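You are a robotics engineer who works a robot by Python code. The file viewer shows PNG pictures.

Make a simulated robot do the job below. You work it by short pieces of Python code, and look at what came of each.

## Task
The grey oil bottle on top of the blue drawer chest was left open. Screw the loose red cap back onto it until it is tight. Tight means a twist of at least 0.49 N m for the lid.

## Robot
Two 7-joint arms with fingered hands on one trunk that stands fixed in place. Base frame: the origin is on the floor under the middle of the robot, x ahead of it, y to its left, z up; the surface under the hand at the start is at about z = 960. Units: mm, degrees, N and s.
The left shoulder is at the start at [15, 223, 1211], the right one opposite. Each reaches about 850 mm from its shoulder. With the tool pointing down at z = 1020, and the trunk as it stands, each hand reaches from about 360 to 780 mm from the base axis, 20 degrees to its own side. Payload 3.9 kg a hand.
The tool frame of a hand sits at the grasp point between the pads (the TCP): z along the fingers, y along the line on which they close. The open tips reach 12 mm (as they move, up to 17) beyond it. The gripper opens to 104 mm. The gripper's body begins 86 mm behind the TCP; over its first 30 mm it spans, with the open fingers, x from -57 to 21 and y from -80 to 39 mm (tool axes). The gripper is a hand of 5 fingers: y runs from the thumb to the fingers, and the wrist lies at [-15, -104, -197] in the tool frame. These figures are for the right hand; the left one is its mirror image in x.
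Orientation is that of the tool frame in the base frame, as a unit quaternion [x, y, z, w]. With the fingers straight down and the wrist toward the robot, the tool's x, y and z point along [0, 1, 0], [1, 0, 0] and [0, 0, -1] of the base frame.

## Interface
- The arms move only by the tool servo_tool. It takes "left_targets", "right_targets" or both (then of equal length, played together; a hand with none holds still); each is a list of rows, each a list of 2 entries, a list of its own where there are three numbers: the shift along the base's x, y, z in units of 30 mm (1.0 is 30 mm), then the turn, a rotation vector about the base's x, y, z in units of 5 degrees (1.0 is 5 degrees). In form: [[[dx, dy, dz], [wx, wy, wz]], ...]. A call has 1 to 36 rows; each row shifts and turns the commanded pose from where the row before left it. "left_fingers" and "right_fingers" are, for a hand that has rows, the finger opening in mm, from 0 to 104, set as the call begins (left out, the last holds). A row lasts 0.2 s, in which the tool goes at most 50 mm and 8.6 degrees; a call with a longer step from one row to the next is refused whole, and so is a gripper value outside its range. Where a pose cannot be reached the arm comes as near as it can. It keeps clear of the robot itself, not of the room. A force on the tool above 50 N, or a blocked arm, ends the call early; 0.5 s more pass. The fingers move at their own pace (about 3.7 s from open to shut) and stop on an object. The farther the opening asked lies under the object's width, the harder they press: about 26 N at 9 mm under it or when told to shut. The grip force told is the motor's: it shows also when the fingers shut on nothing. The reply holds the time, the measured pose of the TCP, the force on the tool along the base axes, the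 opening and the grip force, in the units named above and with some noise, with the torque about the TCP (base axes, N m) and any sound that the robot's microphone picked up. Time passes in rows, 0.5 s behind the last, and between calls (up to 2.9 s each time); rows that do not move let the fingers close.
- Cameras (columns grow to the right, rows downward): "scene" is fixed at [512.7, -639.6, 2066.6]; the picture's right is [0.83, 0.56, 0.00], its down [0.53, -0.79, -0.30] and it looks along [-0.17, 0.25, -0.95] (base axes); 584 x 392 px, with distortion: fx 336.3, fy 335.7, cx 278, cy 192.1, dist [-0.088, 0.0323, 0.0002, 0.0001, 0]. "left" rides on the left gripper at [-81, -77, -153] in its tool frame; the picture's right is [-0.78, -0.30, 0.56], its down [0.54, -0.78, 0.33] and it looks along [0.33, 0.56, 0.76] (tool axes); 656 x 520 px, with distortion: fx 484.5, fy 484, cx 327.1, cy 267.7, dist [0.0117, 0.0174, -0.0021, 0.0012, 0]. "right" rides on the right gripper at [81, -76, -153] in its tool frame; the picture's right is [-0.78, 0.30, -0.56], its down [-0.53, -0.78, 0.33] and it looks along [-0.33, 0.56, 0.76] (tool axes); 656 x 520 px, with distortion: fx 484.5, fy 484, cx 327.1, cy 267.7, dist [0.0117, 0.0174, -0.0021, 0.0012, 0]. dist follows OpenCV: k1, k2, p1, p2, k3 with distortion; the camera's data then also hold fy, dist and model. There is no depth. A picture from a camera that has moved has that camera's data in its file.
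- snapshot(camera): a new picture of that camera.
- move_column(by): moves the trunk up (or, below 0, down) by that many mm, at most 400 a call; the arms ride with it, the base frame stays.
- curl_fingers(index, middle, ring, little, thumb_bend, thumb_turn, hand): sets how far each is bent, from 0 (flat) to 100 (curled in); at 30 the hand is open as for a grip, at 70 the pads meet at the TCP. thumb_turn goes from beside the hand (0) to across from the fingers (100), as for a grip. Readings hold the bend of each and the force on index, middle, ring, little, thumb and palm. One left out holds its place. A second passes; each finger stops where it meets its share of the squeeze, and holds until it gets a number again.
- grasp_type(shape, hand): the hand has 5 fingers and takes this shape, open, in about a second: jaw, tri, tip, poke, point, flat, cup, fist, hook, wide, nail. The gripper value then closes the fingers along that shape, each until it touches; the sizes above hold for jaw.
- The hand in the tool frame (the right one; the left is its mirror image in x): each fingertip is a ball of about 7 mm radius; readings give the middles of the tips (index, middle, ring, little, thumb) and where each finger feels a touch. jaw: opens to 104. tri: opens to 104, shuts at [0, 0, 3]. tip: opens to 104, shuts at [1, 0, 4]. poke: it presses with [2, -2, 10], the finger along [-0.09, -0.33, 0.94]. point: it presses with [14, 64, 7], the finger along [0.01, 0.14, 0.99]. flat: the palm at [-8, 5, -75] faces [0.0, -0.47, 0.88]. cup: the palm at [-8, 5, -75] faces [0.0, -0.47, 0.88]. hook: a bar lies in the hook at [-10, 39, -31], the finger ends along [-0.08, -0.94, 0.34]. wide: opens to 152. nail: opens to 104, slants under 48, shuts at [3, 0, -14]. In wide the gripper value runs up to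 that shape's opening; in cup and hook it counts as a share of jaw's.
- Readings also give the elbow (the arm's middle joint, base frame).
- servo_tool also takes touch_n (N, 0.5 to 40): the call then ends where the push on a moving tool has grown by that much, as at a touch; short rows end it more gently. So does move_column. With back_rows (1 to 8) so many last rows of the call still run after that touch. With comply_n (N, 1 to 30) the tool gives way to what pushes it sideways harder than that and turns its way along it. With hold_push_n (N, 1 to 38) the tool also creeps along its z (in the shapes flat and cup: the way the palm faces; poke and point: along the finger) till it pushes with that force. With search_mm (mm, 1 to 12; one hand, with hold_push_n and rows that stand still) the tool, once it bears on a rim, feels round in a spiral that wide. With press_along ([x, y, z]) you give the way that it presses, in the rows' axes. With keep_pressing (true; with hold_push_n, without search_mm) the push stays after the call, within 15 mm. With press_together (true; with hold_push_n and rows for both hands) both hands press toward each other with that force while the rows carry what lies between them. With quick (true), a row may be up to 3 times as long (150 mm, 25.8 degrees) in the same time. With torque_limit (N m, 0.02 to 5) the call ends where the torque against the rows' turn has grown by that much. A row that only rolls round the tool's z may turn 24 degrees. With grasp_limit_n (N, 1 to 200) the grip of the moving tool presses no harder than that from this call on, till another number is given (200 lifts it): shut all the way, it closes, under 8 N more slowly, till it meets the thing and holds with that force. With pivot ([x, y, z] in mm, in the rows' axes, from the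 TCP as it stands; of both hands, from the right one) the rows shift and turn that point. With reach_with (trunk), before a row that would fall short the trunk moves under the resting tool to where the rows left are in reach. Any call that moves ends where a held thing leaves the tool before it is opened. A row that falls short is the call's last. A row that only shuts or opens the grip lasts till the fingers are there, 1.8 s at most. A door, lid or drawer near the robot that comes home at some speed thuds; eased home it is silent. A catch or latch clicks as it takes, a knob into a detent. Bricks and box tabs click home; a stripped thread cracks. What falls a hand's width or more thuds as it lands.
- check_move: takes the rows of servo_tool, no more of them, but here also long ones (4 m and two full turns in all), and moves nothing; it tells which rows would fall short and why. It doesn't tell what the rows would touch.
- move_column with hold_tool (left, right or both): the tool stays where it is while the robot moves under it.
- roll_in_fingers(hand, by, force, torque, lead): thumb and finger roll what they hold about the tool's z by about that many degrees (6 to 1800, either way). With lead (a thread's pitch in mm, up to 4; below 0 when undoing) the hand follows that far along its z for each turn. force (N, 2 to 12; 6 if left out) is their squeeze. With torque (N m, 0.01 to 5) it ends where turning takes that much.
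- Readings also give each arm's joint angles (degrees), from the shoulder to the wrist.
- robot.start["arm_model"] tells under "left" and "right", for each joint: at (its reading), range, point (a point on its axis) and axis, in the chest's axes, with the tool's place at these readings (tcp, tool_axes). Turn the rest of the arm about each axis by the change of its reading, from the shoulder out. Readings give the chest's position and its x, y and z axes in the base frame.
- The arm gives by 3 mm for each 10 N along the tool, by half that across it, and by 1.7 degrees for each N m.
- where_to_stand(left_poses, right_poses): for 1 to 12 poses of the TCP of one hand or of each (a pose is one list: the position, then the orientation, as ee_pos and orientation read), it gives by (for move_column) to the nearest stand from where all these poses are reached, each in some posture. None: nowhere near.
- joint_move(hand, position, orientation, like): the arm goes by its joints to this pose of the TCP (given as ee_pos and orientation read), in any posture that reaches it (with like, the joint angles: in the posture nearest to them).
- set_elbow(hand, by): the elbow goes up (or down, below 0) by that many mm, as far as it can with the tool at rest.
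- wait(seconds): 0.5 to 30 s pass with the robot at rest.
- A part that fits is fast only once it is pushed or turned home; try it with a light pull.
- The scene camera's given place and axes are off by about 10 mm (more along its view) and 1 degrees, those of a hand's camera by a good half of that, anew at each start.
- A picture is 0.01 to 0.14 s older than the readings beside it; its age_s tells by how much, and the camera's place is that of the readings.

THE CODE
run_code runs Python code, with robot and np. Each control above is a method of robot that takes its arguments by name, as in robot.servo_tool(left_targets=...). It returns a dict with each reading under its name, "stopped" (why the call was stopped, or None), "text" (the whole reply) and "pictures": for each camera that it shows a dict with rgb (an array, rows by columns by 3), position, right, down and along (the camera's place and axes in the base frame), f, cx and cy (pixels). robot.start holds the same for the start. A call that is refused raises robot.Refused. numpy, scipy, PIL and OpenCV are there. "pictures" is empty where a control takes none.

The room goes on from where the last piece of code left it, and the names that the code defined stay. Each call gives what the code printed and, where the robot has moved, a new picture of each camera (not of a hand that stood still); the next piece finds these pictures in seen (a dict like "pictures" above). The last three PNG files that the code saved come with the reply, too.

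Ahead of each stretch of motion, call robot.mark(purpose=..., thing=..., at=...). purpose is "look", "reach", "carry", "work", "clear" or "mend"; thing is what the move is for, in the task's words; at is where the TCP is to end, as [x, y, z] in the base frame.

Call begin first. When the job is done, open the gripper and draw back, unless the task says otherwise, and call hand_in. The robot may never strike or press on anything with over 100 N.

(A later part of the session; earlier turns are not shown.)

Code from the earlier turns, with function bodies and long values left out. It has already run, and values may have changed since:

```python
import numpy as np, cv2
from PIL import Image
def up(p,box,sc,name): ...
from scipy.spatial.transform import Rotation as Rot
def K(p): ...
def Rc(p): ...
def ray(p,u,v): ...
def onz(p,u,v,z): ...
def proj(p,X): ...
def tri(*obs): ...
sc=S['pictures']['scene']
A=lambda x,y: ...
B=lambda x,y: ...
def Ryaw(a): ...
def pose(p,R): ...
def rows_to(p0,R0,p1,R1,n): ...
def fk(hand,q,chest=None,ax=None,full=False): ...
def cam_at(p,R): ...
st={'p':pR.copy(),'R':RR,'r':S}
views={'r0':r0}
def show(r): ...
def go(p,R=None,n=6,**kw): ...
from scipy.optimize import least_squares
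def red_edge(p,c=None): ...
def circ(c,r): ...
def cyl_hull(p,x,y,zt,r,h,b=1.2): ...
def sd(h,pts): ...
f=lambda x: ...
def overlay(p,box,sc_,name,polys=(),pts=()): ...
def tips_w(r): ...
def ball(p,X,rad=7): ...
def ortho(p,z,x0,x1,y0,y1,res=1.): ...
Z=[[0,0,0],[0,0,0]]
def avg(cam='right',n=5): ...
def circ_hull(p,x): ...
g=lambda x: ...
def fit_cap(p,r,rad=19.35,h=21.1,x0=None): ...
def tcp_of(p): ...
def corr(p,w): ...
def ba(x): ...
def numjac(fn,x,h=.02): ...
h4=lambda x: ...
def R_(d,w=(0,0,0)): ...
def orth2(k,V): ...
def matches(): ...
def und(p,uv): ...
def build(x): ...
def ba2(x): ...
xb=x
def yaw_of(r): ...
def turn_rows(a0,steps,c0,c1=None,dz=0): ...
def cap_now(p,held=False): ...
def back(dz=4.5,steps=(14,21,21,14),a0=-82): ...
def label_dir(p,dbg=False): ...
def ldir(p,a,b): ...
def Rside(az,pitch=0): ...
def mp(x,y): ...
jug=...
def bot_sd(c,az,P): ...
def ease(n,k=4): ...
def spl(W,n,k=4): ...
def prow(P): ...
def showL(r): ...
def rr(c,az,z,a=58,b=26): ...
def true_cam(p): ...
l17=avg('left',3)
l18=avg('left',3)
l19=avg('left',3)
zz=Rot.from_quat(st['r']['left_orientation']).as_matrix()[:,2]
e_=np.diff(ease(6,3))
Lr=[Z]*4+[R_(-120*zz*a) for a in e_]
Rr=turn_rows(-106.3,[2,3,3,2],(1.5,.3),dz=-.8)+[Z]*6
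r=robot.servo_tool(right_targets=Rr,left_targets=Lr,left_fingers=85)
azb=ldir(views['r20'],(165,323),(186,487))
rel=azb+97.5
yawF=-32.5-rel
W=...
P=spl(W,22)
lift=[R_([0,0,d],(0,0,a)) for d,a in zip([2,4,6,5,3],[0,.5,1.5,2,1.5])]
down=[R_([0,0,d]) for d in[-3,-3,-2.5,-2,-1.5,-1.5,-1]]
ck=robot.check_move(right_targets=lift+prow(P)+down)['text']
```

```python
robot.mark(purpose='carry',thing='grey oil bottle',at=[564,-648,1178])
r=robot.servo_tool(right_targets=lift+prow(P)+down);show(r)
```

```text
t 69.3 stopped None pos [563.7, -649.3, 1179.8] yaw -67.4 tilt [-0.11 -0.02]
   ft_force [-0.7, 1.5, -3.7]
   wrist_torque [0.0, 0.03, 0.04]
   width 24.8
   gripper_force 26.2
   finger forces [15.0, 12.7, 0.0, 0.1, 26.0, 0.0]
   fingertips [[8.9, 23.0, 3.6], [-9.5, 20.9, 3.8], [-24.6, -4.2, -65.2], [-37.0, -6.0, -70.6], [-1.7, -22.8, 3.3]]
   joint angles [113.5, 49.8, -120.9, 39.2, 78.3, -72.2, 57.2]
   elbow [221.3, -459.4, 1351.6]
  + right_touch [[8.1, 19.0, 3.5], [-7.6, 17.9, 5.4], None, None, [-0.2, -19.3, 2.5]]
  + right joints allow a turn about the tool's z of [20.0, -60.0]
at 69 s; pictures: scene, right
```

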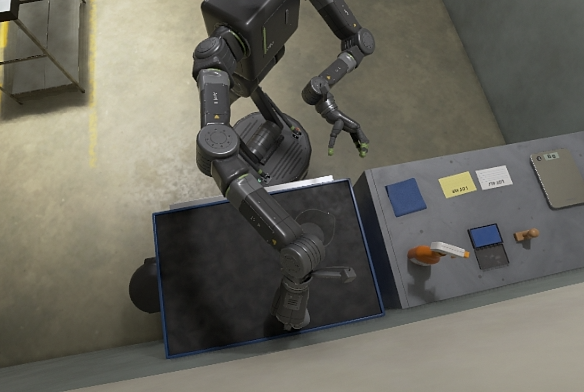

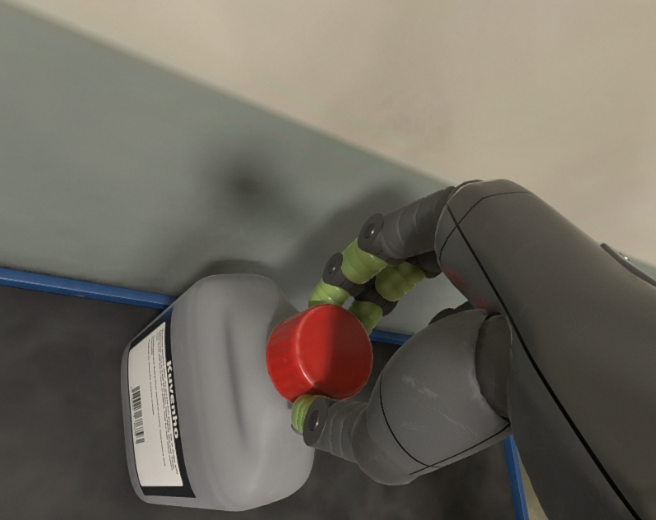

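```python
views['r21']=seen['right'];print('axis',ldir(views['r21'],(165,322),(183,487)))
rows=[R_([0,0,-1]),Z,Z,R_([0,0,6]),R_([0,0,12]),R_([-2,2,16]),R_([-14,10,18]),R_([-28,20,16]),R_([-34,24,14]),R_([-34,24,12]),R_([-30,22,8]),R_([-16,12,4])]
ck=robot.check_move(right_targets=rows)['text'];print(ck)
robot.mark(purpose='clear',thing='red cap',at=[406,-534,1283])
if 'every row' in ck:
    r=robot.servo_tool(right_targets=rows,right_fingers=75);show(r)
```

```text
axis -33.4
every row is in reach
right fingertips at the last pose, as now bent (base frame): [[423.0, -553.0, 1277.0], [405.0, -558.0, 1277.0], [381.0, -541.0, 1345.0], [369.0, -543.0, 1351.0], [396.0, -514.0, 1277.0]]
t 73.9 stopped None pos [405.5, -534.6, 1280.9] yaw -67.4 tilt [0. 0.]
   ft_force [0.4, 0.3, 1.0]
   wrist_torque [0.01, -0.01, 0.0]
   width 74.9
   gripper_force 0.0
   finger forces [0.0, 0.0, 0.0, 0.0, 0.0, 0.0]
   fingertips [[9.1, 44.2, 3.9], [-7.7, 44.4, 3.7], [-25.7, -7.0, -55.1], [-36.7, -8.3, -62.6], [-0.1, -46.1, 3.2]]
   joint angles [146.2, 71.7, -121.3, 95.2, 69.3, -106.5, 76.6]
   elbow [86.3, -527.4, 1364.7]
  + right joints allow a turn about the tool's z of [50.0, -150.0]
at 74 s; pictures: scene, right
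```

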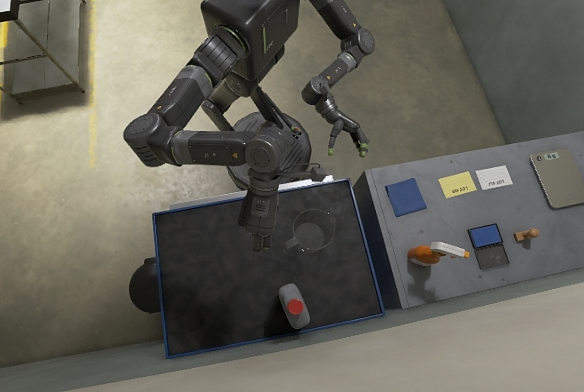

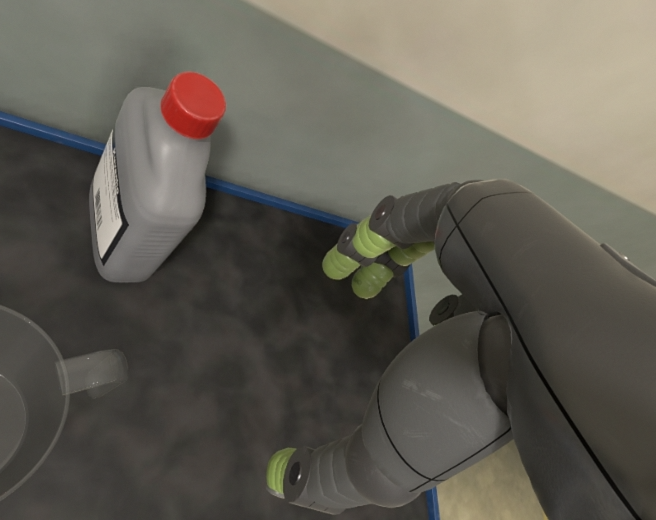

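```python
s2=avg('scene',3);r22=avg(n=4)
Image.fromarray(np.vstack([np.array(Image.fromarray(p['rgb']).crop((140,140,584,365)).resize((1110,562),Image.BICUBIC)) for p in(sc,s2)])).save('a.png')
Vk=true_cam(r22);e=red_edge(r22)
def th2(y):
    r_,h,b=xb[6],xb[7],1.2
    P_=np.r_[circ([0,0,0],r_-b),circ([0,0,-b*.3],r_-b*.3),circ([0,0,-b],r_),circ([0,0,-h],r_)]
    return sd(cv2.convexHull(proj(Vk,Rot.from_rotvec(np.radians([y[3],y[4],0])).apply(P_)+y[:3]).astype(np.float32)),e)
q=least_squares(th2,[564,-648,1184,0,0],jac=lambda y:numjac(th2,y),loss='cauchy',f_scale=.4);print(q.x,np.median(abs(q.fun)))
overlay(r22,(110,55,250,195),6,'b.png',[cyl_hull(Vk,*q.x[:3],*xb[6:8])])
```

```text
[ 568.01 -650.93 1184.98    0.66    0.93] 0.1362394716245382
at 74 s; pictures: a.png, b.png
```

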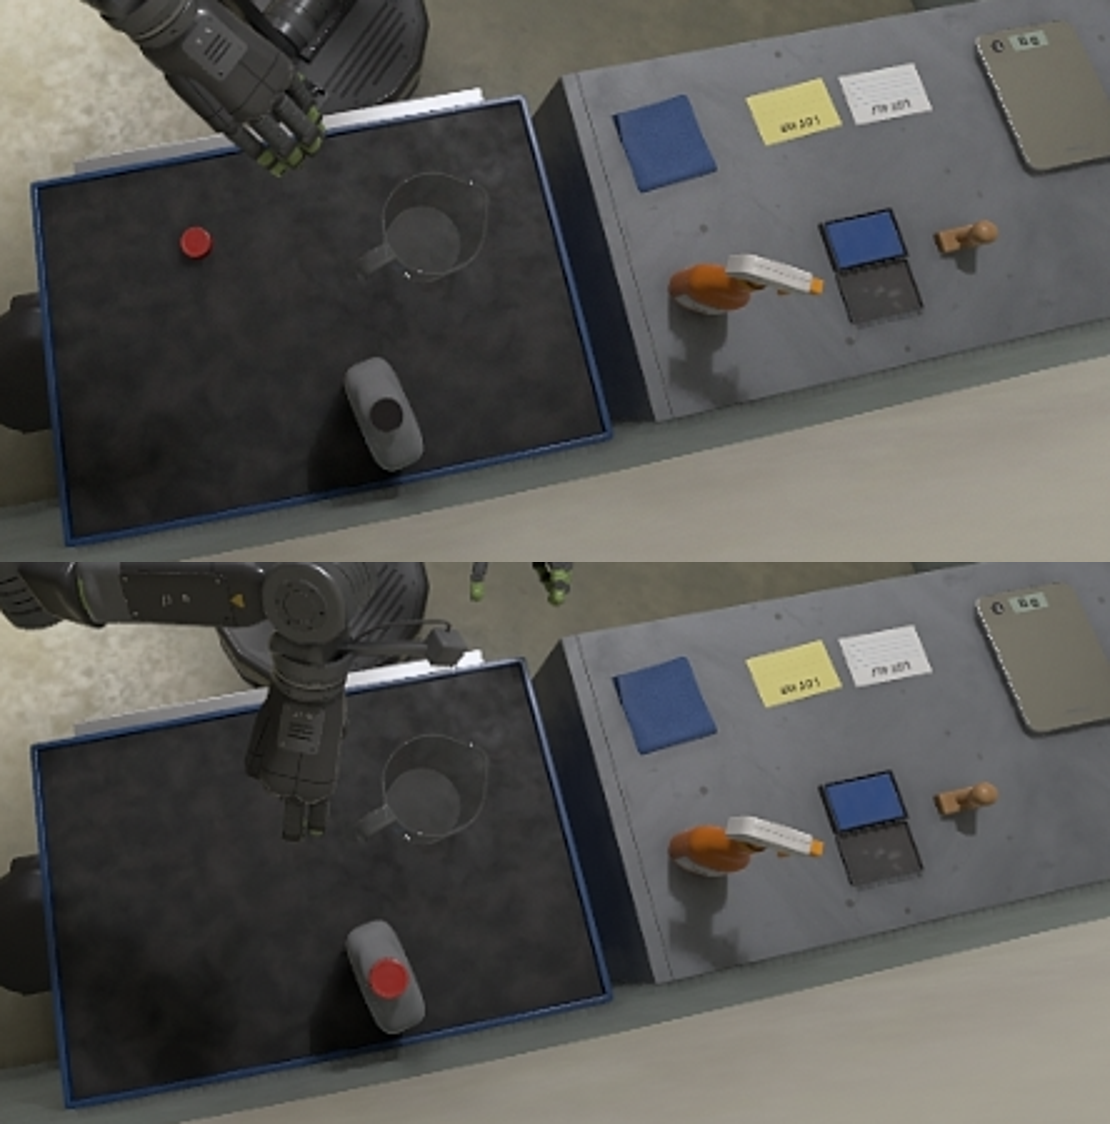

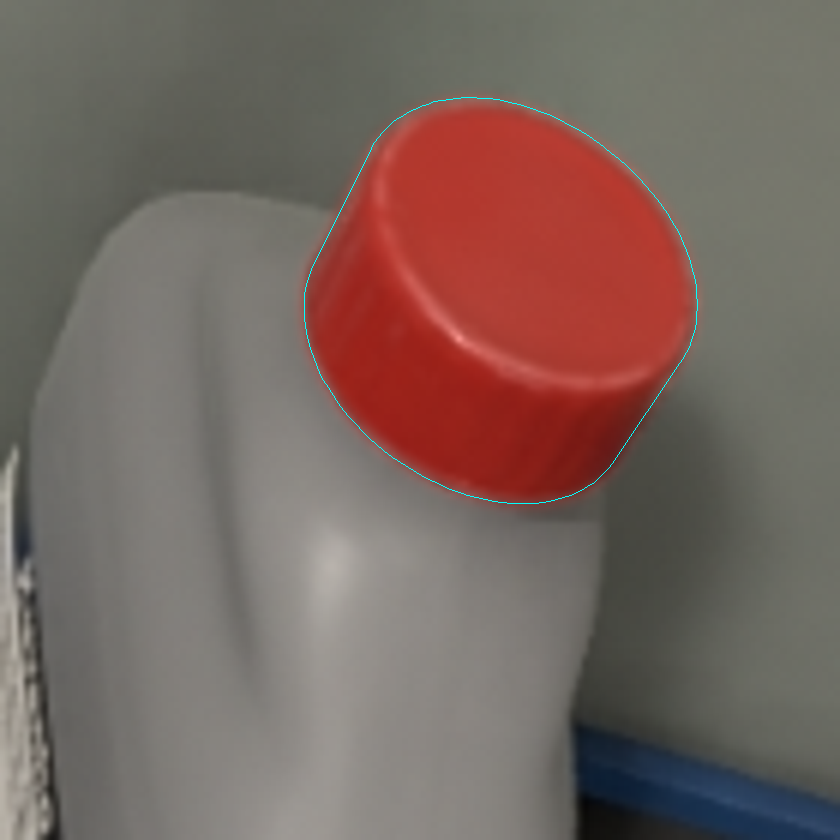

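Request:
hand_in()

```text
Handed in.
```

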